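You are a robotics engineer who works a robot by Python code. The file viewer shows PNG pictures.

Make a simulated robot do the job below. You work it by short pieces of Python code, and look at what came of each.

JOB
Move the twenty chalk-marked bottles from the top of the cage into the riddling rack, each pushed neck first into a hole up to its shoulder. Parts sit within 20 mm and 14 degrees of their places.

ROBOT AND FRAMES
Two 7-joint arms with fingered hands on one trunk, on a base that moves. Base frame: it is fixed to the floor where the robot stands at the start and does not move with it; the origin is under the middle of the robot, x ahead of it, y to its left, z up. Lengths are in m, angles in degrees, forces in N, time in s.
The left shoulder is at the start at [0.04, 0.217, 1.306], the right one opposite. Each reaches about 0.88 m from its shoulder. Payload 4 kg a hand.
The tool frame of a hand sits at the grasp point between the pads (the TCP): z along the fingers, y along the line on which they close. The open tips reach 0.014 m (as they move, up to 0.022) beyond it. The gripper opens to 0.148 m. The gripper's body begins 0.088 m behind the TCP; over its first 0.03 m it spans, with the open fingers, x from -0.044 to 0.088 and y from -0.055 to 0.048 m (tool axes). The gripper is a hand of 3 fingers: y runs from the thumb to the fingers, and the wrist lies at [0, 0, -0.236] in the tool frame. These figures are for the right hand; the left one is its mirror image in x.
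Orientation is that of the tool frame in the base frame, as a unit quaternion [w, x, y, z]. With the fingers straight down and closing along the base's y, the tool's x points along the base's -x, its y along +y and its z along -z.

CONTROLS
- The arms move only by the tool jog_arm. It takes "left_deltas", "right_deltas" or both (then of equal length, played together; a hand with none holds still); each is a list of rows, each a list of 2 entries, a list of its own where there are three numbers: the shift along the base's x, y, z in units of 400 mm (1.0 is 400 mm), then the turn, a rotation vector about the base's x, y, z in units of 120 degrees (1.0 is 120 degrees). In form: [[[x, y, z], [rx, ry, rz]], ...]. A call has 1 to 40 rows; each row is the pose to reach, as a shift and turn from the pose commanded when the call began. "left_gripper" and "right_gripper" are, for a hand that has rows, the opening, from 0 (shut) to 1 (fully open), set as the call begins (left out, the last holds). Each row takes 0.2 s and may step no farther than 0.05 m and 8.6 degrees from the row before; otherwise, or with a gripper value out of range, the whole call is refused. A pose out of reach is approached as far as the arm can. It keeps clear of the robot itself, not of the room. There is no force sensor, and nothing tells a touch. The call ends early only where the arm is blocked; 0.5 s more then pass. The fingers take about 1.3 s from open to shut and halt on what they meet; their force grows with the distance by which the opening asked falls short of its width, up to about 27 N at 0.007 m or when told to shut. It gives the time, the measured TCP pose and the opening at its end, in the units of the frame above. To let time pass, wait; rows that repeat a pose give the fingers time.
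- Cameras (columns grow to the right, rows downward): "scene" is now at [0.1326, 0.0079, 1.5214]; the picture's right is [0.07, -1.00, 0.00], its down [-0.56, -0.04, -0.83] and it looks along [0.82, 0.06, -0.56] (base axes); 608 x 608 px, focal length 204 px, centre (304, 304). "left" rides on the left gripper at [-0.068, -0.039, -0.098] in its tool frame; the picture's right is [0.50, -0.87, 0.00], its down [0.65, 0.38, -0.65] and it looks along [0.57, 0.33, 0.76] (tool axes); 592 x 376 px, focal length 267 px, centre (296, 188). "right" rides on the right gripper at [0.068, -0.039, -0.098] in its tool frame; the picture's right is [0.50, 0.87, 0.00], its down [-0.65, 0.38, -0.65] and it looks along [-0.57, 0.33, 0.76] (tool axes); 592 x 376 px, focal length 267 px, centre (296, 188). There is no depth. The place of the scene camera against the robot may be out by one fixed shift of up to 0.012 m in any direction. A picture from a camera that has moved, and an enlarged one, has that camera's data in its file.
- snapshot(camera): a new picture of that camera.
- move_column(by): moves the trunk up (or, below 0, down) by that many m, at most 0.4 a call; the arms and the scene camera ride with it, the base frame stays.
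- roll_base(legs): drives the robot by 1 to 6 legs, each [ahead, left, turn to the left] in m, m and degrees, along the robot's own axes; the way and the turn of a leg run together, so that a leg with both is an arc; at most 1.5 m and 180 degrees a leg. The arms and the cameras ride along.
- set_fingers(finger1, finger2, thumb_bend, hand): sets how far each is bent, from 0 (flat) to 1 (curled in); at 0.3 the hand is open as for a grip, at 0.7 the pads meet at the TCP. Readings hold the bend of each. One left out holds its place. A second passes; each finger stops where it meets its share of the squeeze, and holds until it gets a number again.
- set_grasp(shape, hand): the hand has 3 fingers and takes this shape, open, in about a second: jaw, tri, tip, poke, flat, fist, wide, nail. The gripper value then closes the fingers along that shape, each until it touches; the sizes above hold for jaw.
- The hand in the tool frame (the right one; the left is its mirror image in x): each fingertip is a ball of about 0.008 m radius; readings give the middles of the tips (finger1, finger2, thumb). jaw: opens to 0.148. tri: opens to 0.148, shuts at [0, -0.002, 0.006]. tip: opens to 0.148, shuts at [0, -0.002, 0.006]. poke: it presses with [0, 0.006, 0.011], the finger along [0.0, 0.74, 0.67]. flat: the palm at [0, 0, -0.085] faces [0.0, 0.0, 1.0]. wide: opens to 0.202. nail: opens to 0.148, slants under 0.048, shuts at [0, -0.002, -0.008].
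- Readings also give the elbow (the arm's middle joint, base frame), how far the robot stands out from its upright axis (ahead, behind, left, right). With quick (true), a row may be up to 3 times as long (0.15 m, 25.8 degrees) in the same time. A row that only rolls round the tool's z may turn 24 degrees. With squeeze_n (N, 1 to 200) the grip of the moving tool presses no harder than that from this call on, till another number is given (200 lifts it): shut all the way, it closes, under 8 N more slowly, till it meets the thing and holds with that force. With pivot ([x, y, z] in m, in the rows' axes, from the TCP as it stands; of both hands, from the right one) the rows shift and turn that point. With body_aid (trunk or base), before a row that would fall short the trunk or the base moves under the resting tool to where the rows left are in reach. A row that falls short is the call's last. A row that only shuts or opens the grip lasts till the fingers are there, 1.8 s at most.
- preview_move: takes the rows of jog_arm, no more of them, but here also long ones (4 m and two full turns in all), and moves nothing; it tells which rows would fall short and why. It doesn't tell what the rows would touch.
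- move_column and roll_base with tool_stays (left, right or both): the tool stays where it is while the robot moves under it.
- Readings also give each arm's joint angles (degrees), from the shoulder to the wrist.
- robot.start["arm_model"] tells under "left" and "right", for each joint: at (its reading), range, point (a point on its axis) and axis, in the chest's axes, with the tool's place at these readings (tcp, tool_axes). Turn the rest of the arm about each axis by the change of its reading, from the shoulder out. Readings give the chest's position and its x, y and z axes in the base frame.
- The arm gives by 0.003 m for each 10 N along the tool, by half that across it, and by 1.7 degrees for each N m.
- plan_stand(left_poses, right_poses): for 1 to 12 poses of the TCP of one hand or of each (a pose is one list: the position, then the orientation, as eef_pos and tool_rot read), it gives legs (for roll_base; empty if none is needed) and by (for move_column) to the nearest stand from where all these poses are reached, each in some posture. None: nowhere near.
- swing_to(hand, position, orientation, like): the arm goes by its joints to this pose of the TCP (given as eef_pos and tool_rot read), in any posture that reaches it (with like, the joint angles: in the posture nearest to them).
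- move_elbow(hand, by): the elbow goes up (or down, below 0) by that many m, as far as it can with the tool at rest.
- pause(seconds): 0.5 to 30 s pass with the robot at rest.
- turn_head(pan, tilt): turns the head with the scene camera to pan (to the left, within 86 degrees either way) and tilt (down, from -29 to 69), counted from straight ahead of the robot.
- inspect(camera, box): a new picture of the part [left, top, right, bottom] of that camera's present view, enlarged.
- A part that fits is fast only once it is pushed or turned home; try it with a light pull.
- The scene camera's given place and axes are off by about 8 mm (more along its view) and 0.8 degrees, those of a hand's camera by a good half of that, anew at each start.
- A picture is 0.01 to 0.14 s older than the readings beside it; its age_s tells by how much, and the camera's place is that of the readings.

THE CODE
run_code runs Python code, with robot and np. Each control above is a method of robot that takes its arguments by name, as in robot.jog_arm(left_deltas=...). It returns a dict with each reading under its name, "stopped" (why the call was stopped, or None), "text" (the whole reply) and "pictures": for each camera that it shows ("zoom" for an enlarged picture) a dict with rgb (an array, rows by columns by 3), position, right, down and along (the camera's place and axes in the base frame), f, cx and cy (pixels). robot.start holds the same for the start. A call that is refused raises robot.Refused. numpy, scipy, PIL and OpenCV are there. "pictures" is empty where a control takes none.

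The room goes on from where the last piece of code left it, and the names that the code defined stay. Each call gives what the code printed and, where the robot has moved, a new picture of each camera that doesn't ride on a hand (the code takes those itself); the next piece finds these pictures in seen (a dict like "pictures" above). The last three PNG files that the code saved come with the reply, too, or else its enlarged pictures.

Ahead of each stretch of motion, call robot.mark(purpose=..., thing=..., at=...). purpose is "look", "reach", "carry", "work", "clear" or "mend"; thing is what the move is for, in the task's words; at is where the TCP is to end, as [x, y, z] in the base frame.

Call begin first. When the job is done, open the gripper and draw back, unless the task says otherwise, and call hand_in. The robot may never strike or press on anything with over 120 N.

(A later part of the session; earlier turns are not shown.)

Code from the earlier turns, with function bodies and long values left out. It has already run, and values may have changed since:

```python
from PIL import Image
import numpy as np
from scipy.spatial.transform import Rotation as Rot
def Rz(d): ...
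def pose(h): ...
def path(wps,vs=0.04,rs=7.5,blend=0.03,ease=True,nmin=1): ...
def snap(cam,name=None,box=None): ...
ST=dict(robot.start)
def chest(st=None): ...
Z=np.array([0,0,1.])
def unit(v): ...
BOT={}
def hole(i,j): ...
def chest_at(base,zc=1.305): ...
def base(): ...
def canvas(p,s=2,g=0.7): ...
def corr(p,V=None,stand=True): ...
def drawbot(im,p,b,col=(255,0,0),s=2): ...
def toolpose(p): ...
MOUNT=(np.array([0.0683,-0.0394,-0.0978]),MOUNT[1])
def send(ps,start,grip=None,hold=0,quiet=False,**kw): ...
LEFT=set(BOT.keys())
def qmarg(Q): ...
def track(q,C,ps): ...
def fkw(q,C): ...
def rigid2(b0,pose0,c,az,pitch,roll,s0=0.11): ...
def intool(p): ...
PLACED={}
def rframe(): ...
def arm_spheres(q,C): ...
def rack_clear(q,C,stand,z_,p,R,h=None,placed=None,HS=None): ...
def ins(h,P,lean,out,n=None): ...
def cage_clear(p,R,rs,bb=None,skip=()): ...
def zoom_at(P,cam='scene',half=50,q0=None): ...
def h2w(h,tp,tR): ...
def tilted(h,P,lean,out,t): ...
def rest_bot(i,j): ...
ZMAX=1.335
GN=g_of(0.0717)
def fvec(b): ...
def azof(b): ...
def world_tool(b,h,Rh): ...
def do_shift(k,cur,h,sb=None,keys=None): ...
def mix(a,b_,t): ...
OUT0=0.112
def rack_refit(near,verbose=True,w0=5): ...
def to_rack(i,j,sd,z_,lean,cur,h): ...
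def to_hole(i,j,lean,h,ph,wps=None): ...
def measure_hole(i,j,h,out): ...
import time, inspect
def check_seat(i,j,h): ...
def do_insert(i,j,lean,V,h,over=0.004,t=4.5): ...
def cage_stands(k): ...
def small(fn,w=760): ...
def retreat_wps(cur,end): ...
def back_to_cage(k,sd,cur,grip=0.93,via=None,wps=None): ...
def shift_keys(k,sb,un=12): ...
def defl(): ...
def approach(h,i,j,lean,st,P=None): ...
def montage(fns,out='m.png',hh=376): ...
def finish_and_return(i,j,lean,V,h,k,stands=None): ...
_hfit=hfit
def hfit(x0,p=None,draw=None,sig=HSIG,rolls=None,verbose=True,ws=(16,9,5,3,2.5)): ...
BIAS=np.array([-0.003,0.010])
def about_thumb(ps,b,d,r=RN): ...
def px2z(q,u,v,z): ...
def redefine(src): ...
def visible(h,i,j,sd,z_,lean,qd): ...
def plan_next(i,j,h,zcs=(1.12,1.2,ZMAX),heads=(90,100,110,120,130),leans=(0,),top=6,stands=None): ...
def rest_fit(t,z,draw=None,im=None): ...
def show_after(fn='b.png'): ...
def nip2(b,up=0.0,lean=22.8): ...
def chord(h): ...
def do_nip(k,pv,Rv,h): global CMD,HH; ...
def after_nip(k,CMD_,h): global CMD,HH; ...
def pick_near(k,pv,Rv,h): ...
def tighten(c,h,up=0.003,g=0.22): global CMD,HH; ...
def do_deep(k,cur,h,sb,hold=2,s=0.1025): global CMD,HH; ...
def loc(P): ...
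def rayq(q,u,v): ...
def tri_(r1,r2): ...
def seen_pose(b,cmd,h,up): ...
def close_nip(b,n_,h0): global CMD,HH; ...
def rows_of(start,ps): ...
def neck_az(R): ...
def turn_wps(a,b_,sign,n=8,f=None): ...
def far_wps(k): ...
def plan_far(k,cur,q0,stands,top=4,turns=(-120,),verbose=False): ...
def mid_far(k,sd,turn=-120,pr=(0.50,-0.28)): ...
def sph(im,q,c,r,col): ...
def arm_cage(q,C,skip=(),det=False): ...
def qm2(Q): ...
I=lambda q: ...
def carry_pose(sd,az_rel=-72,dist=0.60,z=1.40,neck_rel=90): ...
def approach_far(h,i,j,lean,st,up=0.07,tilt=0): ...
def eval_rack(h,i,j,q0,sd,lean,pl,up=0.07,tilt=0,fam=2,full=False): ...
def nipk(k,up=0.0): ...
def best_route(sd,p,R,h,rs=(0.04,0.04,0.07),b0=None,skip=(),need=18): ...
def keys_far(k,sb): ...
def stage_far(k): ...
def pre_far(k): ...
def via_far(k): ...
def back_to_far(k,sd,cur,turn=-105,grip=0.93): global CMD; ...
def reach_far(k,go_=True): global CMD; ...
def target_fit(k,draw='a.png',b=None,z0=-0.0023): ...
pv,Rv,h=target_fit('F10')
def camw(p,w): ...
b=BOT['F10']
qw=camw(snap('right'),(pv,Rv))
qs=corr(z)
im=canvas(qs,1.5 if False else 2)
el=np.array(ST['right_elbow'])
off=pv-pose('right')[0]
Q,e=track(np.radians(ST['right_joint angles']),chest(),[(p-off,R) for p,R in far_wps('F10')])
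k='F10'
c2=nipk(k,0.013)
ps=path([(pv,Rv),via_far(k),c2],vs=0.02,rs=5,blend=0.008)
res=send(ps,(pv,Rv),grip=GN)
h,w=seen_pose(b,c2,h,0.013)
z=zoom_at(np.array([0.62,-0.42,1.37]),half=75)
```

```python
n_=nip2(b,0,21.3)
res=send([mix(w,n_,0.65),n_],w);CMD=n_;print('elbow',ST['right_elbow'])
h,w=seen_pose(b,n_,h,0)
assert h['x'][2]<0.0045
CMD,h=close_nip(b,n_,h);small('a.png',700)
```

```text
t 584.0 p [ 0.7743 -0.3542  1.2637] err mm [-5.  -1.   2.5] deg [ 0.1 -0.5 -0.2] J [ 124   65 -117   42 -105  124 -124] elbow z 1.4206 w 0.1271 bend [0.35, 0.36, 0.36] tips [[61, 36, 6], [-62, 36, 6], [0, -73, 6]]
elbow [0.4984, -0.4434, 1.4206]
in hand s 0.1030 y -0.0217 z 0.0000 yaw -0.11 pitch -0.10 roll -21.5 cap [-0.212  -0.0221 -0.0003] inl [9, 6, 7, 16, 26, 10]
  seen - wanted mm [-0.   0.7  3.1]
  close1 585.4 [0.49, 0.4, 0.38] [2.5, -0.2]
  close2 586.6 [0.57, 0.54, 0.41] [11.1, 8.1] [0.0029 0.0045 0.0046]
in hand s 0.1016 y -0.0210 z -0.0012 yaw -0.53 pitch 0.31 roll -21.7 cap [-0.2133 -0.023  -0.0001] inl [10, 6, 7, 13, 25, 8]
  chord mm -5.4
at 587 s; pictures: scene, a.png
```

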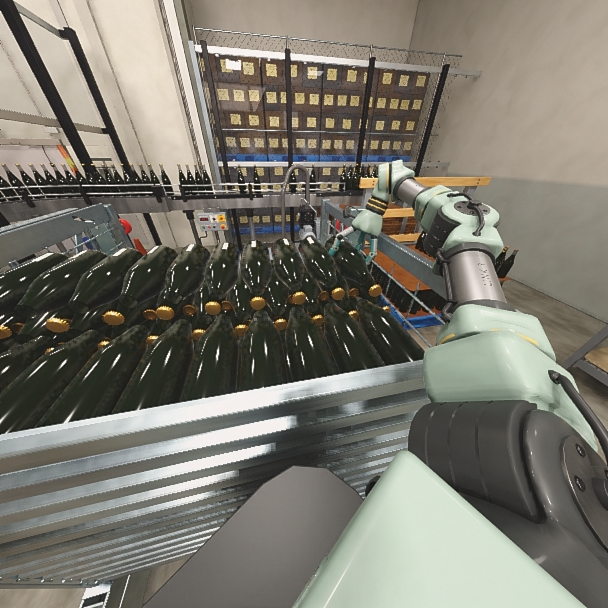

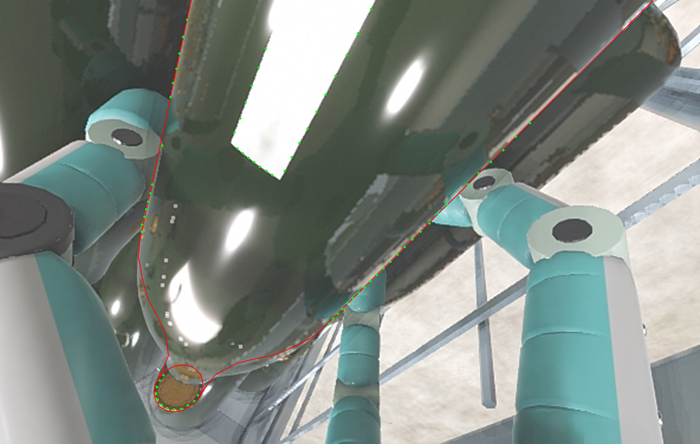

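```python
sb=stage_far('F10');kk=keys_far('F10',sb);st=world_tool(b,h,CMD[1])
wps=[rigid2(b,st,c,azof(b),pt,ro,0.1)[0] for c,pt,ro in kk];ps=path(wps,vs=0.022,rs=5,blend=0.008,ease=False)
bt=[cage_clear(p_-Z*0.009*(1 if n_i<len(ps)-2 else 0),R_,[.04,.04,.07],h2w(h,p_-Z*0.009,R_),('F10',))['b_top'] for n_i,(p_,R_) in enumerate(ps)];print(bt)
assert min(bt[1:-2])>=5
print(robot.preview_move(right_deltas=rows_of(st,ps))['text'].split('\n')[0])
CMD,h,sb=do_shift('F10',CMD,h,sb,kk);HH=h;small('a.png',700)
print(ST['right_gripper_width'])
```

```text
[9, 13, 17, 22, 21, 17, 13, 12, 12, 7, -8]
every row is in reach
  rows 16 {'front': 356, 'side': 21, 'low': 37, 'top': 6, 'b_top': 11, 'b_side': 53, 'b_rail': 199} margin 11.0
t 590.4 p [ 0.7615 -0.2179  1.344 ] err mm [-7.5 -6.5  2.9] deg [ 0.1 -0.6 -0.1] J [ 129   47 -119   49 -114  131 -108] elbow z 1.4896 w 0.0792 bend [0.59, 0.52, 0.41] tips [[18, 25, 3], [-34, 23, 7], [0, -72, 4]]
in hand s 0.1002 y -0.0226 z -0.0001 yaw -2.74 pitch 1.79 roll -21.6 cap [-0.2145 -0.0329  0.0066] inl [11, 8, 7, 10, 18, 9]
  staged off mm [-1.5  1.7 -2. ] ax [-0.     0.048 -0.023]
0.0792
at 590 s; pictures: scene, a.png
```

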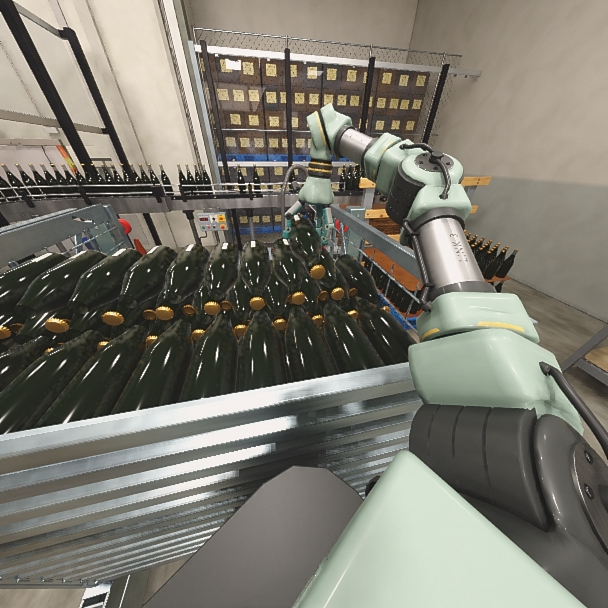

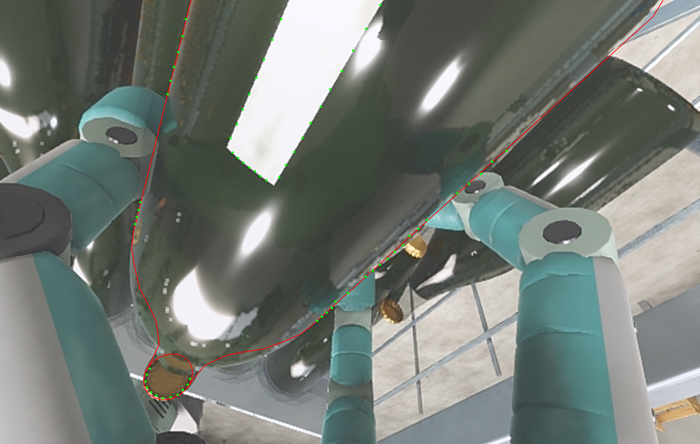

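```python
z=zoom_at(np.array([0.72,-0.2,1.33]),half=50);qs=corr(z);im=canvas(qs,2)
for k_ in('F8','F9'): drawbot(im,qs,BOT[k_])
drawbot(im,qs,sb,(0,255,255));Image.fromarray(im).save('a.png');small('a.png',800)
```

```text
at 590 s; pictures: a.png
```

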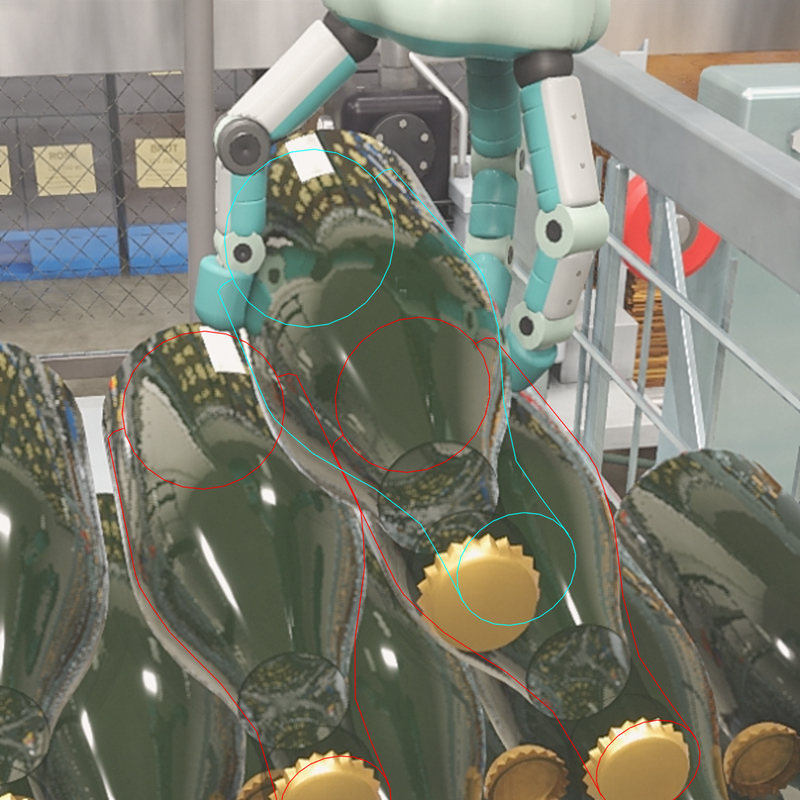

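```python
redefine(inspect.getsource(do_deep).replace("hold=2,s=0.1025","hold=2,s=0.1025,r=0.075").replace("g_of(0.075)","g_of(r)").replace("sig=np.array([0.003,0.003,0.003,1,1,20])","sig=np.array([0.003,0.003,0.003,1.5,1.2,20])"))
sb2=dict(base=sb['base']+np.array([-0.001,0.003,0.0]),ax=sb['ax'])
CMD,h=do_deep('F10',CMD,h,sb2,hold=3,r=0.079);small('a.png',700)
```

```text
t 593.8 p [ 0.7583 -0.2099  1.3322] err mm [-8.7 -2.8  0.1] deg [-0.1 -0.5 -0.2] J [ 128   46 -121   52 -116  131 -105] elbow z 1.4876 w 0.1432 bend [0.32, 0.31, 0.31] tips [[68, 39, 6], [-69, 40, 6], [0, -79, 6]]
in hand s 0.1050 y -0.0191 z -0.0145 yaw -0.10 pitch -0.28 roll -16.9 cap [-0.21   -0.0195 -0.0155] inl [9, 8, 7, 16, 23, 7]
  close1 595.2 [0.49, 0.42, 0.35] [2.3, -0.2]
  close2 596.4 [0.56, 0.53, 0.42] [13.1, 7.2]
at 596 s; pictures: scene, a.png
```

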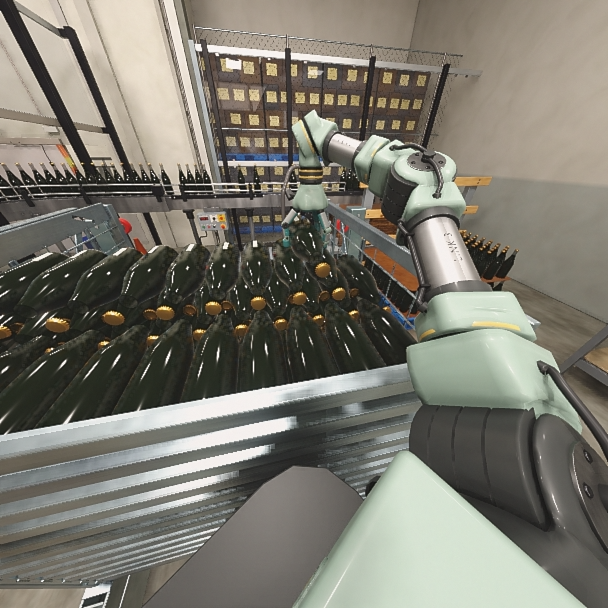

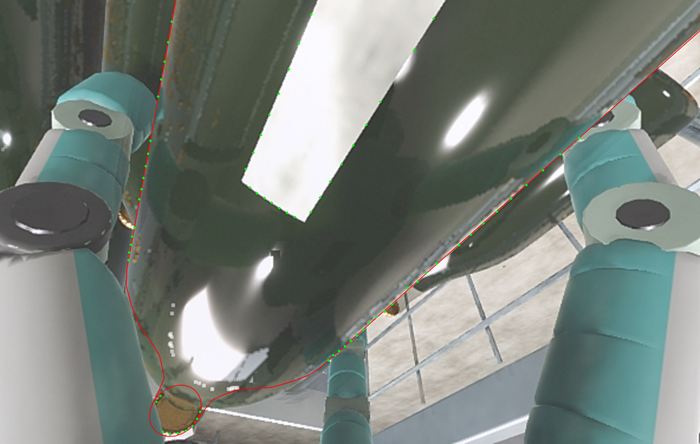

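```python
def far_lift_ps(k,cur,h,psi,pr=(0.45,-0.22),zt=None):
    sd=base();zt=zt or (1.362 if k=='F10' else 1.345);ax=cur[1]@np.array([-1.,0,0]);top=(np.r_[cur[0][:2],zt]+ax*0.012,cur[1])
    end=(np.r_[sd[:2]+Rz(sd[2])[:2,:2]@np.array(pr),zt],Rz(psi)@cur[1]);up=zt-cur[0][2]
    w=[cur,(cur[0]+Z*up*0.6,cur[1]),top]+turn_wps(top,end,-1,8)
    ps=path(w,vs=0.04,rs=8.2,blend=0.02);return [mix(cur,ps[0],0.3)]+ps
def do_far_lift(k,cur,h,psis=(-110,-80,-50,-20),prs=((0.45,-0.22),)):
    global CMD,HH
    LEFT.discard(k);C=chest();q0=np.radians(ST['right_joint angles']);ok=None
    for psi in psis:
      for pr in prs:
        ps=far_lift_ps(k,cur,h,psi,pr);Q,e=track(q0,C,ps);cl={}
        for n_,(p_,R_) in enumerate(ps):
            if p_[2]-cur[0][2]<0.022: continue
            pp=p_-Z*0.005
            for kk,v in cage_clear(pp,R_,[.04,.04,.07],h2w(h,pp,R_)).items(): cl[kk]=min(cl.get(kk,999),v)
        ba=min(rack_clear(q_,C,tuple(base()),ZMAX,p_,R_,h)[kk] for q_,(p_,R_) in zip(Q,ps) for kk in('barm','bbody'));m=qmarg(Q).min();ac=min(arm_cage(q_,C) for q_ in Q)
        good=e<0.002 and m>5 and min(cl['b_top'],cl['top'])>=6 and min(cl['b_side'],cl['side'],cl['b_rail'])>=12 and ba>0.025 and ac>12
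        if good:
            try: best_route((-0.405,0.485,140),*ps[-1],h)
            except RuntimeError: good=False
        print('  psi',psi,pr,'rows',len(ps),'e %.4f'%e,'m %.0f'%m,cl,'self %.3f'%ba,'arm',ac,good)
        if good: ok=ps;break
      if ok: break
    assert ok
    robot.mark(purpose='carry',thing='chalk-marked bottle to the riddling rack',at=ok[-1][0].tolist())
    res=send(ok,cur);CMD=ok[-1];assert not res['stopped'],res['stopped']
    h1,p=hfit(h['x']+np.array([0,0.001,-0.002,0,0,0]),draw='a.png',rolls=h['x'][5]+np.arange(-12,12,1.));HH=h1
    assert h1['x'][2]<-0.008 and sum(h1['inl'])>45 and ST['right_gripper_width']>0.066,'slipped'
    return CMD,h1
TILT=0;UP=0.07
def approach(h,i,j,lean,st,P=None):
    ex,eu,n=rframe();P=hole(i,j) if P is None else P
    pre=tilted(h,P+ex*BIAS[0]+eu*BIAS[1],lean,OUT0,TILT);w=(pre[0]+eu*UP+n*0.03,pre[1])
    return [st]+turn_wps(st,w,-1,8,f=lambda t:t**1.3)+[pre]
CMD,h=do_far_lift('F10',CMD,h);small('a.png',592)
r=plan_next(1,4,h,zcs=(ZMAX,),heads=(110,115,120,125,130,135),leans=(0,),top=5)
```

```text
psi -110 (0.45, -0.22) rows 16 e 0.0002 m 15 {'front': 179, 'side': 197, 'low': 50, 'top': 29, 'b_top': 13, 'b_side': 201, 'b_rail': 172} self 0.048 arm 31 True
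t 600.1 p [ 0.5441 -0.0344  1.362 ] err mm [-7.7 -1.8  0. ] deg [-0.2  0.4 -0.4] J [ 120   40  -85   95 -120  145   54] elbow z 1.4868 w 0.0794 bend [0.57, 0.52, 0.42] tips [[22, 27, 5], [-32, 25, 6], [0, -68, 5]]
in hand s 0.1011 y -0.0180 z -0.0152 yaw -1.33 pitch 0.03 roll -15.7 cap [-0.2138 -0.0229 -0.0151] inl [12, 8, 7, 19, 19, 9]
14.3 16 6 (-0.405, 0.49, 115) 1.335 0 ('board', 54) [73, 47, -91, 47, -122, 125, 67] {'mark': 1.0, 'rim': 1.0, 'holes': 0.9}
13.1 15 6 (-0.405, 0.49, 120) 1.335 0 ('board', 54) [71, 56, -91, 54, -118, 121, 72] {'mark': 1.0, 'rim': 1.0, 'holes': 0.9}
11.7 15 6 (-0.405, 0.49, 125) 1.335 0 ('barm', 51) [71, 65, -94, 60, -112, 117, 76] {'mark': 1.0, 'rim': 1.0, 'holes': 0.9}
11.2 14 6 (-0.37, 0.44, 130) 1.335 0 ('board', 54) [72, 59, -97, 41, -111, 120, 65] {'mark': 1.0, 'rim': 1.0, 'holes': 0.8}
10.3 14 6 (-0.405, 0.49, 130) 1.335 0 ('barm', 45) [74, 72, -102, 64, -104, 110, 79] {'mark': 1.0, 'rim': 0.46, 'holes': 0.9}
at 600 s; pictures: scene, a.png
```

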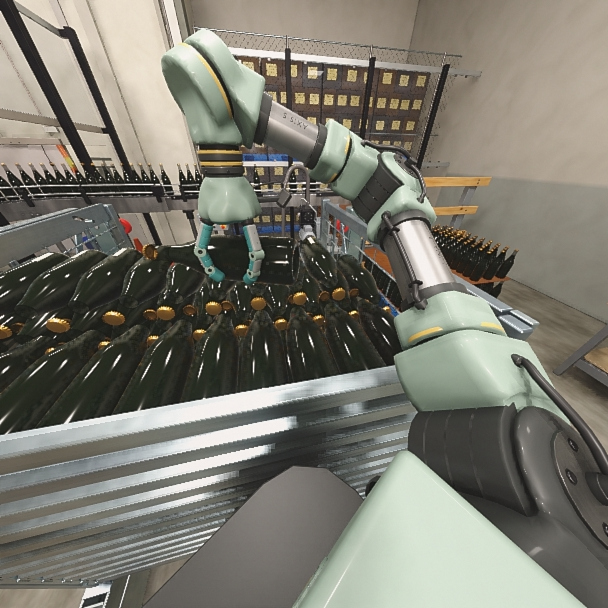

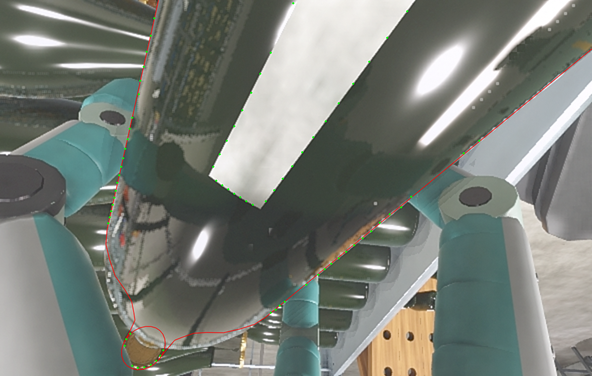

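```python
h,ph=to_rack(1,4,(-0.405,0.485,120),ZMAX,0,CMD,h)
V,h,inl=to_hole(1,4,0,h,ph);montage(['a.png','b.png'],hh=420)
def far_stands(k):
    y=BOT[k]['base'][1];ys=sorted({round(float(np.clip(y+d,-0.09,0.245)),2) for d in(0.0,0.07,0.14,0.21,-0.07)})
    return [(x,yy,hd_) for x in(0.0,0.03) for yy in ys for hd_ in(30,36,42,48)]
t0=time.time()
for r_ in plan_far('F9',ins(h,hole(1,4),0,0),np.radians(ST['right_joint angles']),far_stands('F9'),5,turns=(-105,)): print(r_)
print(time.time()-t0)
```

```text
route [[-0.22, 0.09, 76.05], [-0.4, 0.48, 120.0]] {'floor': 24, 'front': 71, 'side': 119, 'low': 50, 'top': 61, 'b_top': 45, 'b_side': 31, 'b_rail': 56}
drive [[-0.023, 0.33, 43.95], [0.432, 0.131, 43.95]] -> [ -0.4057   0.4796 120.2   ] err [-0.0007 -0.0054  0.2   ] dt 6.1
in hand s 0.0999 y -0.0167 z -0.0151 yaw -2.41 pitch 0.57 roll -15.8 cap [-0.2149 -0.0258 -0.0129] inl [13, 10, 7, 19, 21, 7]
  rack refit: holes 10 rms 0.12 moved mm [ 1.2 -2.  -1.6] rot [-0.03  0.03 -0.06]
  rows 14 e 0.0001 margin 16.0 {'board': 170, 'hbody': 222, 'bbody': 172, 'barm': 56, 'bboard': 21, 'placed': 103}
t 610.4 p [-0.1906  1.0022  1.0314] err mm [-0.5 -0.1  1.5] deg [0.1 0.5 0.1] J [  77   73  -90   90 -115  121   91] elbow z 1.3016 w 0.0765 bend [0.59, 0.54, 0.43] tips [[15, 29, 4], [-30, 26, 6], [0, -66, 5]]
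in hand s 0.0980 y -0.0164 z -0.0153 yaw -4.07 pitch 1.36 roll -16.1 cap [-0.2164 -0.0318 -0.0102] inl [14, 11, 7, 21, 22, 5]
  rack refit: holes 10 rms 0.12 moved mm [-0.7  1.  -0.6] rot [-0.01 -0.01  0.04]
scene fit shift mm [ 1.5 -4.3 -2. ] along view -0.6 rot [0.02 0.03 0.02] inl [10, 10, 20]
  cap off [ 3.4  3.7 22.6  1.2 -0.7]
(-8.0, 6, 3, (0.03, -0.09, 42), -105, 1, 0.633, [131, 74, -120, 53, -107, 120, -110])
(-21.2, 0, 3, (0.03, -0.09, 48), -105, -14, 0.627, [151, 83, -131, 57, -119, 128, -113])
0.23197674751281738
at 610 s; pictures: scene, m.png
```

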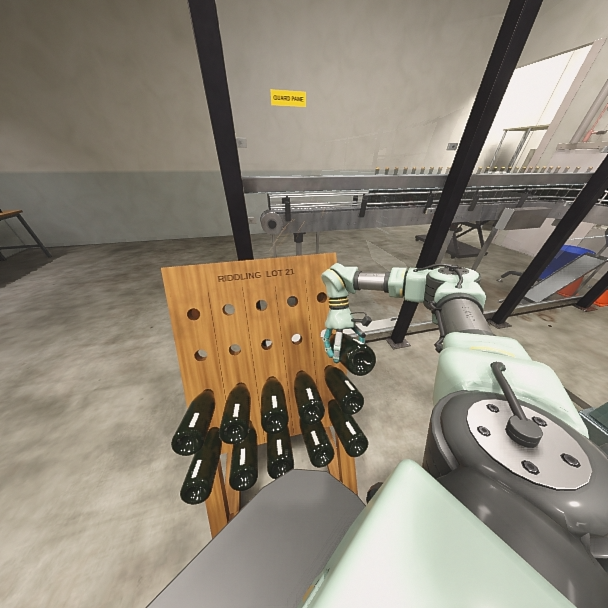

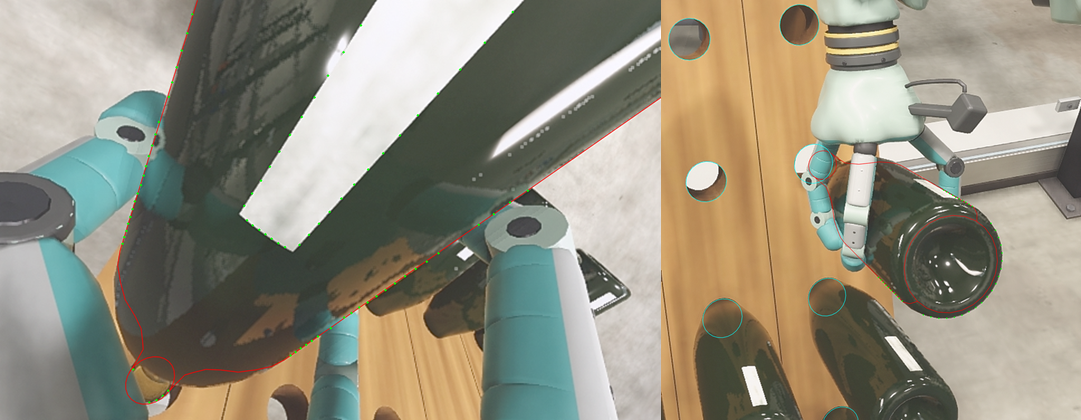

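```python
CMD,h,co=do_insert(1,4,0,V,h);assert -93<co[2]<-83 and abs(co[0])<5
PLACED[1,4]=rest_bot(1,4);montage(['a.png','b.png'],hh=300)
for k_ in LEFT: BOT[k_]['base']=BOT[k_]['base']+np.array([-0.004,-0.002,0])
for r_ in plan_far('F9',CMD,np.radians(ST['right_joint angles']),[(0.048,y,hd) for y in(-0.09,-0.06,-0.03) for hd in(26,30,34,38)],8,turns=(-105,)): print(r_)
```

```text
t 613.3 p [-0.192   1.0916  0.9609] err mm [-2.  -2.6  7.1] deg [-0.4 -0.6 -1.3] J [  72   59  -91   60 -116  114   78] elbow z 1.2631 w 0.076 bend [0.59, 0.54, 0.43] tips [[15, 29, 4], [-27, 27, 4], [0, -66, 5]]
in hand s 0.0995 y -0.0165 z -0.0154 yaw -3.26 pitch 1.47 roll -16.3 cap [-0.2151 -0.0287 -0.0099] inl [13, 10, 7, 17, 22, 1]
scene fit shift mm [ 0.4 -2.6 -2.1] along view 0.1 rot [0.03 0.01 0.  ] inl [10, 5, 20]
  seated: cap off [  0.2   7.3 -86.5   0.5   4. ]
(0.9, 12, 4, (0.048, -0.06, 34), -105, 9, 0.633, [123, 68, -114, 53, -102, 118, -110])
(0.4, 15, 3, (0.048, -0.09, 34), -105, 2, 0.625, [121, 66, -111, 56, -101, 116, -105])
(-0.1, 12, 4, (0.048, -0.09, 30), -105, 7, 0.633, [116, 60, -108, 52, -99, 115, -106])
(-3.5, 4, 4, (0.048, -0.06, 30), -105, 16, 0.64, [117, 61, -111, 49, -100, 117, -112])
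(-4.5, 4, 3, (0.048, -0.03, 38), -105, 14, 0.637, [133, 74, -122, 53, -108, 123, -116])
(-7.3, 11, 3, (0.048, -0.09, 38), -105, -5, 0.619, [127, 72, -115, 60, -104, 117, -104])
(-7.5, 7, 3, (0.048, -0.06, 38), -105, 1, 0.627, [130, 74, -119, 57, -106, 120, -110])
at 616 s; pictures: scene, m.png
```

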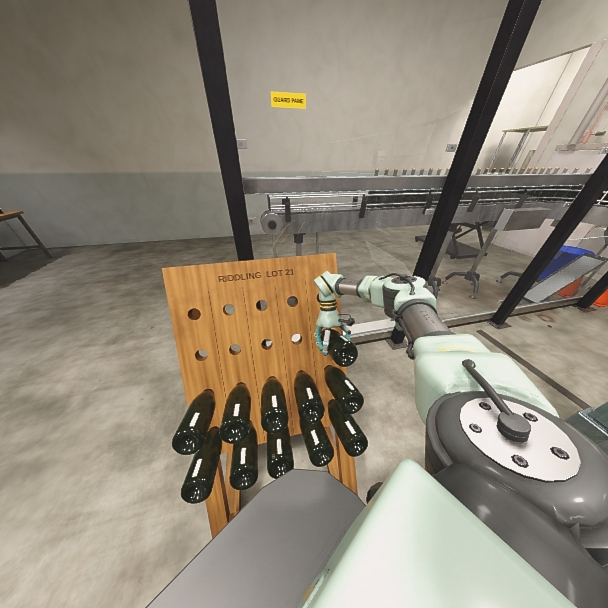

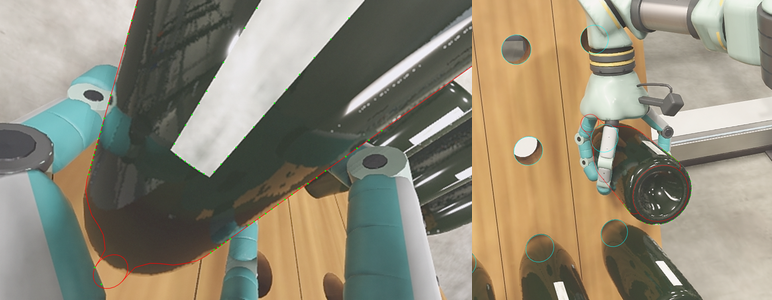

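```python
TOPST={'F10'}
def stage_far(k):
    n_=int(k[1:]);b=BOT[k]
    if k in TOPST: b1,b2=BOT['F%d'%(n_-1)],BOT['F%d'%(n_-2)];return dict(base=(b1['base']+b2['base'])/2+Z*0.0734+b['ax']*0.006,ax=unit(b1['ax']+b2['ax']))
    return dict(base=b['base']+fvec(b)*0.095+b['ax']*(0.008 if k=='F9' else 0.002),ax=b['ax'])
def keys_far(k,sb):
    b=BOT[k];a=b['ax'];c0=b['base']+a*0.1;c1=sb['base']+sb['ax']*0.1;d=c1-c0;d[2]=0
    if k in TOPST: return [(c0+Z*0.016+a*0.003,0.5,-1),(c0+d*0.02+Z*0.05+a*0.012,1,-7),(c0+d*0.13+Z*0.09+a*0.02,1,-12),(c0+d*0.33+Z*0.108+a*0.02,1,-14),(c0+d*0.68+Z*0.11+a*0.012,1,-14),(c0+d*0.94+Z*0.103+a*0.004,1,-14),(c1+Z*0.016+a*0.001,0.5,-14),(c1-Z*0.001,0,-14)]
    un=19 if k=='F9' else 14
    return [(c0+Z*0.016+a*0.001,0.5,0),(c0+d*0.1+Z*0.032+a*0.002,1,-0.2*un),(c0+d*0.5+Z*0.038+a*0.004,1,-0.6*un),(c0+d*0.88+Z*0.032+a*0.003,1,-0.95*un),(c1+Z*0.016+a*0.001,0.5,-un),(c1-Z*0.001,0,-un)]
q=np.radians(ST['right_joint angles'])
for r_ in plan_far('F9',CMD,q,[(x,y,hd) for x in(0.035,0.048) for y in(-0.07,-0.04,-0.01,0.02) for hd in(30,33,36,39,42)],6,turns=(-105,)): print('groove',r_)
TOPST.add('F9')
for r_ in plan_far('F9',CMD,q,[(x,y,hd) for x in(0.02,0.035,0.048) for y in(-0.07,-0.04,-0.01,0.02) for hd in(27,30,33,36,39)],4,turns=(-105,)): print('top',r_)
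```

```text
groove (5.4, 11, 3, (0.048, -0.04, 33), -105, 19, 0.633, [123, 67, -115, 50, -102, 119, -115])
groove (3.1, 6, 4, (0.048, -0.04, 30), -105, 25, 0.639, [119, 62, -113, 46, -100, 119, -116])
groove (2.7, 11, 3, (0.035, -0.07, 36), -105, 13, 0.633, [123, 67, -115, 50, -102, 118, -112])
groove (2.6, 6, 4, (0.035, -0.04, 36), -105, 23, 0.639, [125, 68, -119, 46, -103, 121, -118])
groove (2.2, 14, 3, (0.048, -0.07, 33), -105, 7, 0.627, [121, 66, -112, 53, -101, 117, -109])
groove (2.0, 12, 4, (0.048, -0.07, 30), -105, 12, 0.634, [117, 61, -110, 50, -100, 116, -110])
top (7.7, 17, 4, (0.048, -0.04, 36), -105, 13, 0.628, [128, 71, -118, 53, -105, 121, -114])
top (6.7, 11, 4, (0.035, -0.04, 39), -105, 21, 0.634, [132, 73, -122, 49, -107, 123, -118])
top (6.3, 12, 4, (0.048, -0.04, 33), -105, 19, 0.633, [123, 67, -115, 50, -102, 119, -115])
top (6.2, 21, 3, (0.048, -0.07, 36), -105, 2, 0.621, [125, 70, -115, 56, -103, 118, -108])
at 616 s; pictures: none, as the robot has not moved
```

```python
TOPST={'F10'}
def fetch_far(k,sd,cur):
    back_to_far(k,sd,cur);reach_far(k);return target_fit(k)
pv,Rv,h=fetch_far('F9',(0.048,-0.04,33),CMD);montage(['a.png','b.png'],hh=420)
```

```text
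rows 18 e 0.0001 margin 26.0 {'board': 46, 'hbody': 256, 'placed': 87} [[-0.28, 0.12, 76.6], [0.05, -0.04, 33.0]] {'floor': 21, 'front': 54, 'side': 38, 'low': 50, 'top': 21}
t 622.0 p [-0.4601  1.0538  1.3437] err mm [-0.3  4.2  2.7] deg [ 0.1  0.1 -0.3] J [ 120   36  -95   78 -120  137   40] elbow z 1.4891 w 0.1376 bend [0.33, 0.33, 0.33] tips [[66, 39, 6], [-66, 40, 6], [-1, -77, 6]]
drive [[-0.387, -0.073, -43.6], [0.063, -0.367, -43.6]] -> [ 0.0482 -0.0414 32.8   ] err [ 0.0002 -0.0014 -0.2   ] dt 5.2
right t 627.2 p [0.6177 0.0361 1.3436] q [0.0, -0.618, 0.787, 0.0] w 0.1376 bend [0.33, 0.33, 0.33] J [120.3, 35.8, -94.9, 78.3, -119.9, 136.8, 39.6] elbow [0.5275, -0.2169, 1.4852] base [0.0482, -0.0414, 32.8] chest z 1.3323
  rest (1, 4) depth 88.6 yaw -0.0 sag 6.7 roll -17 [10, 10, 4, 4, 7, 10, 20]
rows 15 e 0.0002 margin [29. 60. 11.  7. 40. 27. 38.] reach 0.637 (23, 'right') {'front': 224, 'side': 108, 'low': 50, 'top': 12} | every row is in reach | expect [131, 52, -128, 29, -110, 137, -134]
t 631.3 p [ 0.7676 -0.2665  1.3522] err mm [-2.2  1.9 -0.3] deg [ 0.2  0.1 -0.3] J [ 133   53 -128   32 -110  137 -132] elbow z 1.482 w 0.1376 bend [0.33, 0.33, 0.33] tips [[66, 39, 6], [-66, 40, 6], [-1, -77, 6]]
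  elbow [0.5039, -0.3319, 1.482]
in hand s 0.1076 y -0.0045 z 0.0824 yaw 0.11 pitch -0.06 roll -21.0 cap [-0.2074 -0.0041  0.0822] inl [7, 0, 6, 17, 26, 13]
  hand seen - given mm [ 1.1  0.7 -1.9] used [ 1.   0.8 -2.1] deg [ 0.   -0.02  0.04]
at 631 s; pictures: scene, m.png
```

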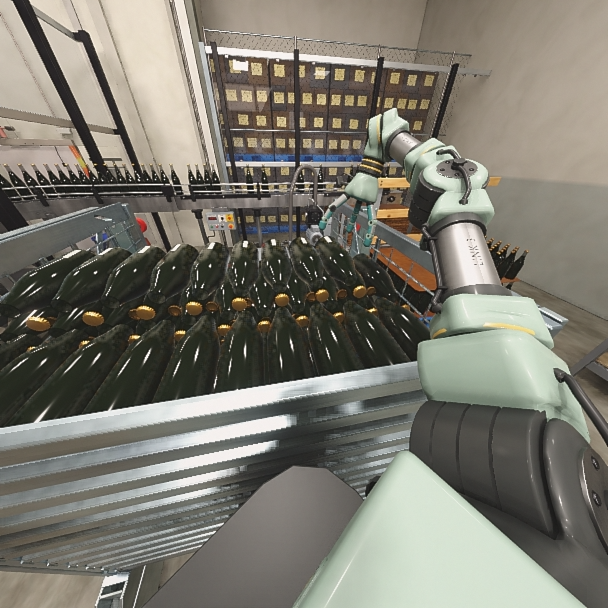

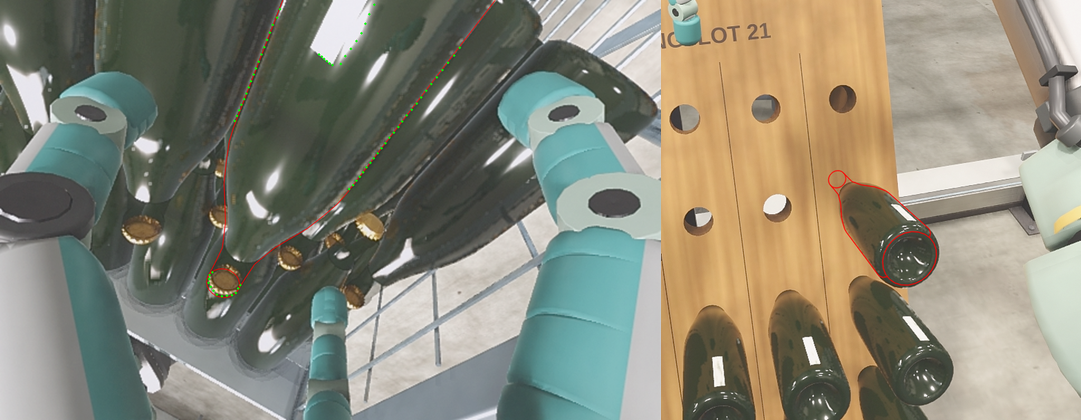

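```python
redefine(inspect.getsource(do_nip).replace("nip2(b,0.034),","nip2(b,0.034,21 if k[0]=='F' else 22.8),"))
def after_nip_far(k,c,h,**kw):
    global CMD,HH
    assert chord(h)<0.0003 and (sum(defl())>15 or (sum(defl())>9 and chord(h)<-0.002)),'poor nip'
    sb=stage_far(k);CMD,h,sb=do_shift(k,c,h,sb,keys_far(k,sb));HH=h;assert ST['right_gripper_width']>0.068 and sum(h['inl'])>45 and h['x'][2]<0.012,'slipped in shift'
    CMD,h=do_deep(k,CMD,h,sb);HH=h
    return do_far_lift(k,CMD,h,**kw)
def pick_far(k,pv,Rv,h,**kw):
    assert sum(h['inl'])>52
    c,h=do_nip(k,pv,Rv,h);print('  elbow',ST['right_elbow']);return after_nip_far(k,c,h,**kw)
CMD,h=pick_far('F9',pv,Rv,h);small('a.png',592)
r=plan_next(1,3,h,zcs=(ZMAX,),heads=(115,120,125,130,135),leans=(0,-10),top=5)
```

```text
t 633.1 p [ 0.7722 -0.2601  1.2657] err mm [-1.3  0.1  6.3] deg [-0.1 -0.5  0.1] J [ 123   65 -116   48 -102  119 -115] elbow z 1.4203 w 0.1262 bend [0.35, 0.36, 0.36] tips [[62, 36, 6], [-62, 35, 6], [0, -71, 6]]
in hand s 0.1047 y -0.0194 z 0.0018 yaw -0.39 pitch 0.19 roll -33.0 cap [-0.2103 -0.0208  0.0025] inl [8, 6, 7, 17, 25, 9]
  close1 634.3 [0.45, 0.39, 0.38] [0.2, -0.4]
  close2 635.3 [0.55, 0.53, 0.41] [9.8, 10.0] [0.0039 0.0052 0.0048]
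in hand s 0.1032 y -0.0199 z -0.0007 yaw -0.03 pitch 0.51 roll -32.7 cap [-0.2118 -0.02    0.0012] inl [8, 6, 7, 11, 21, 9]
  chord mm -5.4
  elbow [0.5024, -0.3868, 1.4214]
  rows 11 {'front': 358, 'side': 41, 'low': 32, 'top': 15, 'b_top': 22, 'b_side': 61, 'b_rail': 201} margin 14.0
t 638.1 p [ 0.7687 -0.3552  1.2725] err mm [ 0.4 -0.1  3. ] deg [ 0.  -0.2  0. ] J [ 130   64 -123   46 -125  130 -127] elbow z 1.4387 w 0.0801 bend [0.56, 0.53, 0.41] tips [[24, 28, 4], [-29, 27, 6], [0, -70, 5]]
in hand s 0.1022 y -0.0197 z 0.0020 yaw -0.18 pitch 0.25 roll -32.1 cap [-0.2128 -0.0204  0.0029] inl [6, 6, 7, 12, 22, 11]
  staged off mm [-1.  -0.1 -3.7] ax [-0.     0.003  0.001]
t 640.3 p [ 0.7672 -0.3545  1.2577] err mm [-1.8  0.2 -1. ] deg [-0.2 -0.   0. ] J [ 129   65 -122   50 -126  128 -123] elbow z 1.4333 w 0.1337 bend [0.34, 0.34, 0.34] tips [[65, 38, 7], [-64, 36, 7], [0, -76, 6]]
in hand s 0.1027 y -0.0218 z -0.0142 yaw -0.34 pitch 0.23 roll -30.3 cap [-0.2123 -0.0231 -0.0134] inl [7, 7, 7, 19, 26, 6]
  close1 641.9 [0.52, 0.53, 0.37] [3.5, 2.6]
  close2 642.7 [0.57, 0.58, 0.42] [10.8, 12.7]
  psi -110 (0.45, -0.22) rows 18 e 0.0001 m 0 {'front': 168, 'side': 37, 'low': 50, 'top': 11, 'b_top': 4, 'b_side': 51, 'b_rail': 164} self 0.033 arm 26 False
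  psi -80 (0.45, -0.22) rows 15 e 0.0001 m 9 {'front': 173, 'side': 38, 'low': 50, 'top': 12, 'b_top': 2, 'b_side': 51, 'b_rail': 165} self 0.052 arm 29 False
  psi -50 (0.45, -0.22) rows 15 e 0.0001 m 16 {'front': 161, 'side': 38, 'low': 50, 'top': 15, 'b_top': -3, 'b_side': 51, 'b_rail': 102} self 0.058 arm 31 False
  psi -20 (0.45, -0.22) rows 15 e 0.0001 m 16 {'front': 159, 'side': 38, 'low': 50, 'top': 17, 'b_top': -4, 'b_side': 51, 'b_rail': 64} self 0.056 arm 32 False
Traceback (most recent call last):
  File "code211", line 11, in <module>
    CMD,h=pick_far('F9',pv,Rv,h);small('a.png',592)
          ~~~~~~~~^^^^^^^^^^^^^^
  File "code211", line 10, in pick_far
    c,h=do_nip(k,pv,Rv,h);print('  elbow',ST['right_elbow']);return after_nip_far(k,c,h,**kw)
                                                                    ~~~~~~~~~~~~~^^^^^^^^^^^^
  File "code211", line 7, in after_nip_far
    return do_far_lift(k,CMD,h,**kw)
  File "code206", line 24, in do_far_lift
    assert ok
           ^^
AssertionError
at 643 s; pictures: scene, a.png
```

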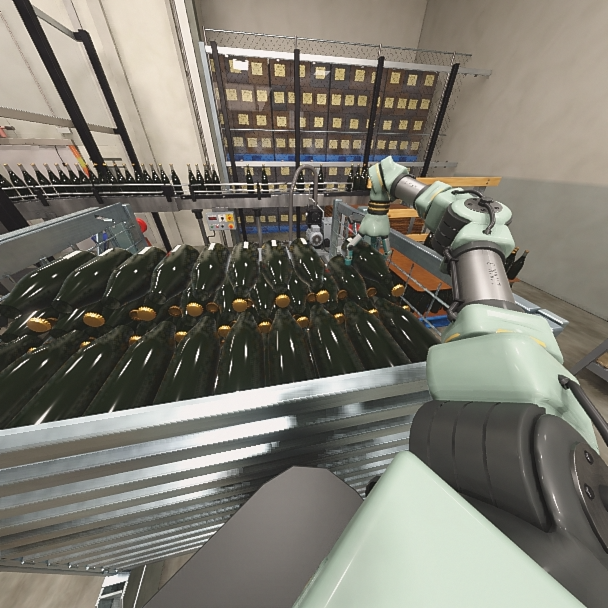

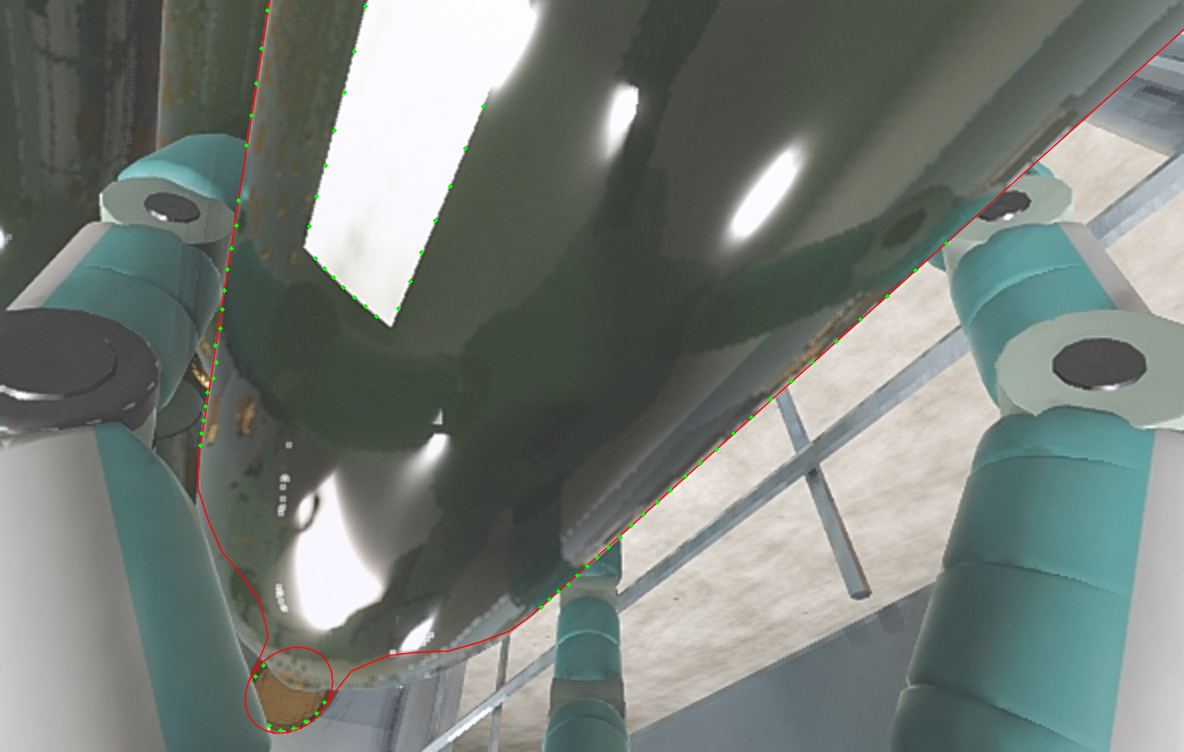

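```python
redefine(inspect.getsource(far_lift_ps).replace("(1.362 if k=='F10' else 1.345)","1.362"))
h=HH
redefine(inspect.getsource(do_far_lift).replace("psis=(-110,-80,-50,-20),prs=((0.45,-0.22),)","psis=(-105,-80,-50,-20),prs=((0.52,-0.27),(0.47,-0.30),(0.45,-0.22))").replace("m>5","m>9").replace("cl['top'])>=6","cl['top'])>=9"))
CMD,h=do_far_lift('F9',CMD,h);small('a.png',592)
r=plan_next(1,3,h,zcs=(ZMAX,),heads=(115,120,125,130,135),leans=(0,-10),top=5)
```

```text
psi -105 (0.52, -0.27) rows 18 e 0.0002 m 5 {'front': 257, 'side': 37, 'low': 50, 'top': 27, 'b_top': 13, 'b_side': 51, 'b_rail': 206} self 0.046 arm 31 False
  psi -105 (0.47, -0.3) rows 18 e 0.0001 m 0 {'front': 231, 'side': 37, 'low': 50, 'top': 27, 'b_top': 18, 'b_side': 51, 'b_rail': 202} self 0.038 arm 31 False
  psi -105 (0.45, -0.22) rows 18 e 0.0001 m 0 {'front': 177, 'side': 37, 'low': 50, 'top': 28, 'b_top': 20, 'b_side': 51, 'b_rail': 178} self 0.032 arm 30 False
  psi -80 (0.52, -0.27) rows 15 e 0.0001 m 11 {'front': 259, 'side': 37, 'low': 50, 'top': 27, 'b_top': 12, 'b_side': 51, 'b_rail': 201} self 0.046 arm 32 True
t 646.4 p [0.6293 0.0118 1.3598] err mm [-2.1 -1.7 -2.2] deg [-0.2  0.8  0.3] J [ 120   38  -93   75 -128  146    4] elbow z 1.4887 w 0.0729 bend [0.61, 0.62, 0.43] tips [[14, 28, 2], [-12, 28, 1], [-1, -66, 4]]
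in hand s 0.0974 y -0.0180 z -0.0152 yaw 0.77 pitch -2.66 roll -30.0 cap [-0.2174 -0.0151 -0.0253] inl [8, 6, 1, 20, 24, 3]
5.1 8 6 (-0.405, 0.49, 115) 1.335 -10 ('placed', 20) [64, 36, -62, 43, -139, 136, 71] {'mark': 1.0, 'rim': 1.0, 'holes': 0.67}
4.1 7 6 (-0.405, 0.49, 120) 1.335 -10 ('placed', 20) [59, 44, -58, 52, -137, 135, 76] {'mark': 1.0, 'rim': 1.0, 'holes': 0.67}
3.1 5 6 (-0.405, 0.49, 120) 1.335 0 ('placed', 17) [64, 41, -67, 50, -142, 139, 74] {'mark': 1.0, 'rim': 1.0, 'holes': 0.67}
3.1 7 6 (-0.405, 0.49, 125) 1.335 -10 ('placed', 20) [54, 52, -54, 59, -133, 133, 80] {'mark': 1.0, 'rim': 1.0, 'holes': 0.67}
2.3 7 6 (-0.37, 0.44, 135) 1.335 -10 ('placed', 20) [56, 57, -58, 45, -127, 130, 75] {'mark': 1.0, 'rim': 1.0, 'holes': 0.67}
at 646 s; pictures: scene, a.png
```

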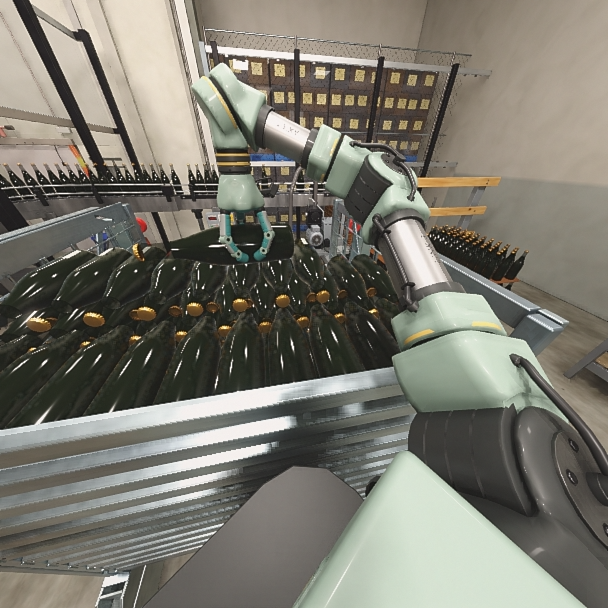

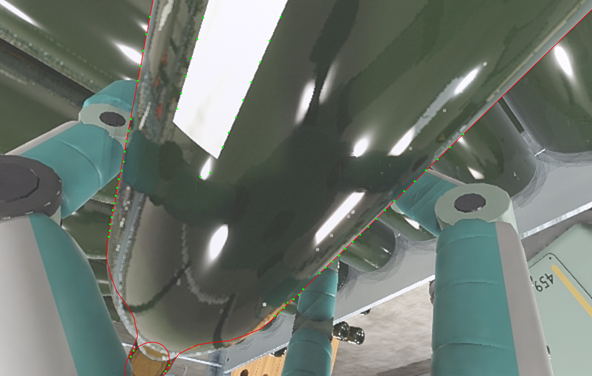

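```python
def hfit_wide(x0,p=None,draw='a.png'):
    p=p or snap('right');best=None
    for ds in(-0.004,0,0.004,0.008):
        for dp in(-2,0,2):
            x=np.array(x0,float)+np.array([ds,0,0,0,dp,0]);b_,_=_hfit(x,p,None,np.array([0.004,0.003,0.003,2,2,30]),x[5]+np.arange(-10,10,1.),False);sc=sum(b_['inl'])+2*b_['inl'][2]
            if best is None or sc>best[0]: best=(sc,x)
    return _hfit(best[1],p,draw,np.array([0.004,0.003,0.003,2,2,30]),best[1][5]+np.arange(-10,10,1.),True)
h,p=hfit_wide(h['x']);small('a.png',900);print(ST['right_fingertips'],defl())
```

```text
in hand s 0.1038 y -0.0180 z -0.0150 yaw 0.79 pitch -2.52 roll -30.0 cap [-0.211  -0.0151 -0.0243] inl [8, 6, 7, 18, 22, 3]
[[0.0143, 0.0275, 0.0016], [-0.0119, 0.0284, 0.0007], [-0.0007, -0.0665, 0.0036]] [16.7, 18.6]
at 646 s; pictures: a.png
```

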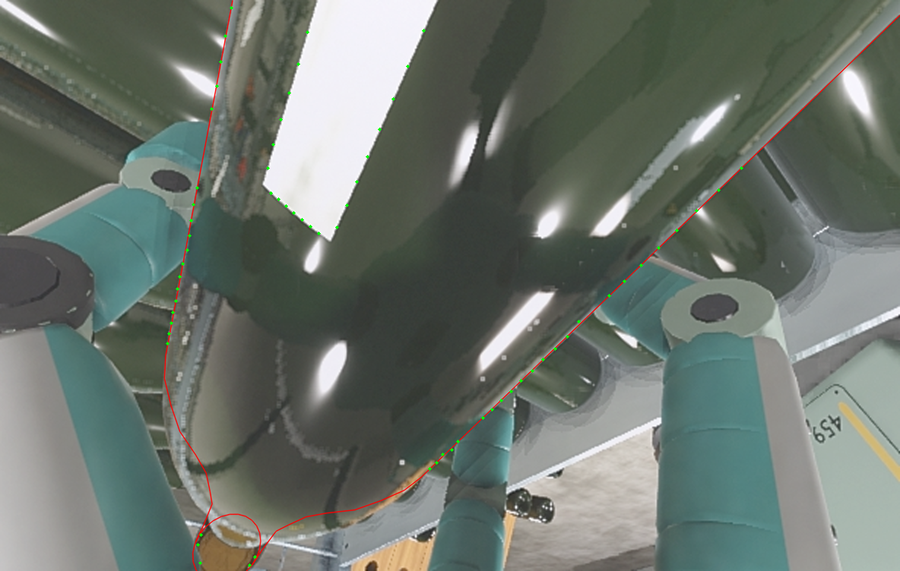

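```python
def turn_wps(a,b_,sign,n=8,f=None,ft=None,fy=None):
    psi=(neck_az(b_[1])-neck_az(a[1]));psi=(psi+30)%360-30 if sign>0 else -((-psi+30)%360-30)
    out=[]
    for t in np.linspace(0,1,n+1)[1:]:
        tp=t if f is None else f(t);tt=tp if ft is None else ft(t);ty=t if fy is None else fy(t)
        out.append((a[0]+(b_[0]-a[0])*tp,Rz(psi*ty)@mix(a,(b_[0],Rz(-psi)@b_[1]),tt)[1]))
    return out
AP=dict(ep=1.0,et=2.0,ey=1.0)
def approach(h,i,j,lean,st,P=None):
    ex,eu,n=rframe();P=hole(i,j) if P is None else P
    pre=tilted(h,P+ex*BIAS[0]+eu*BIAS[1],lean,OUT0,TILT);w=(pre[0]+eu*UP+n*0.03,pre[1])
    return [st]+turn_wps(st,w,-1,8,f=lambda t:t**AP['ep'],ft=lambda t:t**AP['et'],fy=lambda t:t**AP['ey'])+[pre]
q=np.radians(ST['right_joint angles']);sd=(-0.405,0.487,125);C=chest_at(sd,ZMAX)
for ep,et,ey,up in((1.3,1.3,1,0.07),(1,2,1,0.07),(0.7,2,1,0.04),(0.6,2,1.5,0.03),(1,2,0.6,0.03)):
    AP.update(ep=ep,et=et,ey=ey);UP=up
    ps=path(approach(h,1,3,0,fkw(q,C)),vs=0.046,rs=8,blend=0.03)+[ins(h,hole(1,3),0,0.05),ins(h,hole(1,3),0,0)];Q,e=track(q,C,ps)
    cl={}
    for q_,(p_,R_) in zip(Q[:-2],ps):
        for k_,v in rack_clear(q_,C,sd,ZMAX,p_,R_,h).items(): cl[k_]=min(cl.get(k_,999),int(v*1000))
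    print((ep,et,ey,up),len(ps),qmarg(Q).min(0).round(),I(Q[-1]),arm_spheres(Q[-1],C)[2,2].round(2),cl)
```

```text
(1.3, 1.3, 1, 0.07) 19 [50. 61. 55. 31. 24.  5. 74.] [61, 48, -65, 53, -140, 137, 76] 1.22 {'board': 153, 'hbody': 221, 'bbody': 165, 'barm': 44, 'bboard': 21, 'placed': 26}
(1, 2, 1, 0.07) 19 [51. 62. 56. 31. 25. 11. 71.] [62, 49, -68, 53, -136, 135, 78] 1.22 {'board': 153, 'hbody': 221, 'bbody': 165, 'barm': 54, 'bboard': 21, 'placed': 26}
(0.7, 2, 1, 0.04) 18 [52. 64. 57. 31. 27. 18. 70.] [63, 49, -71, 53, -133, 133, 79] 1.22 {'board': 153, 'hbody': 215, 'bbody': 161, 'barm': 63, 'bboard': 21, 'placed': 26}
(0.6, 2, 1.5, 0.03) 19 [52. 64. 57. 31. 28. 20. 68.] [64, 49, -72, 53, -131, 132, 79] 1.23 {'board': 153, 'hbody': 209, 'bbody': 158, 'barm': 70, 'bboard': 21, 'placed': 26}
(1, 2, 0.6, 0.03) 18 [50. 61. 55. 31. 23. 12. 71.] [61, 49, -67, 53, -138, 136, 77] 1.22 {'board': 153, 'hbody': 212, 'bbody': 155, 'barm': 53, 'bboard': 21, 'placed': 26}
at 646 s; pictures: none, as the robot has not moved
```

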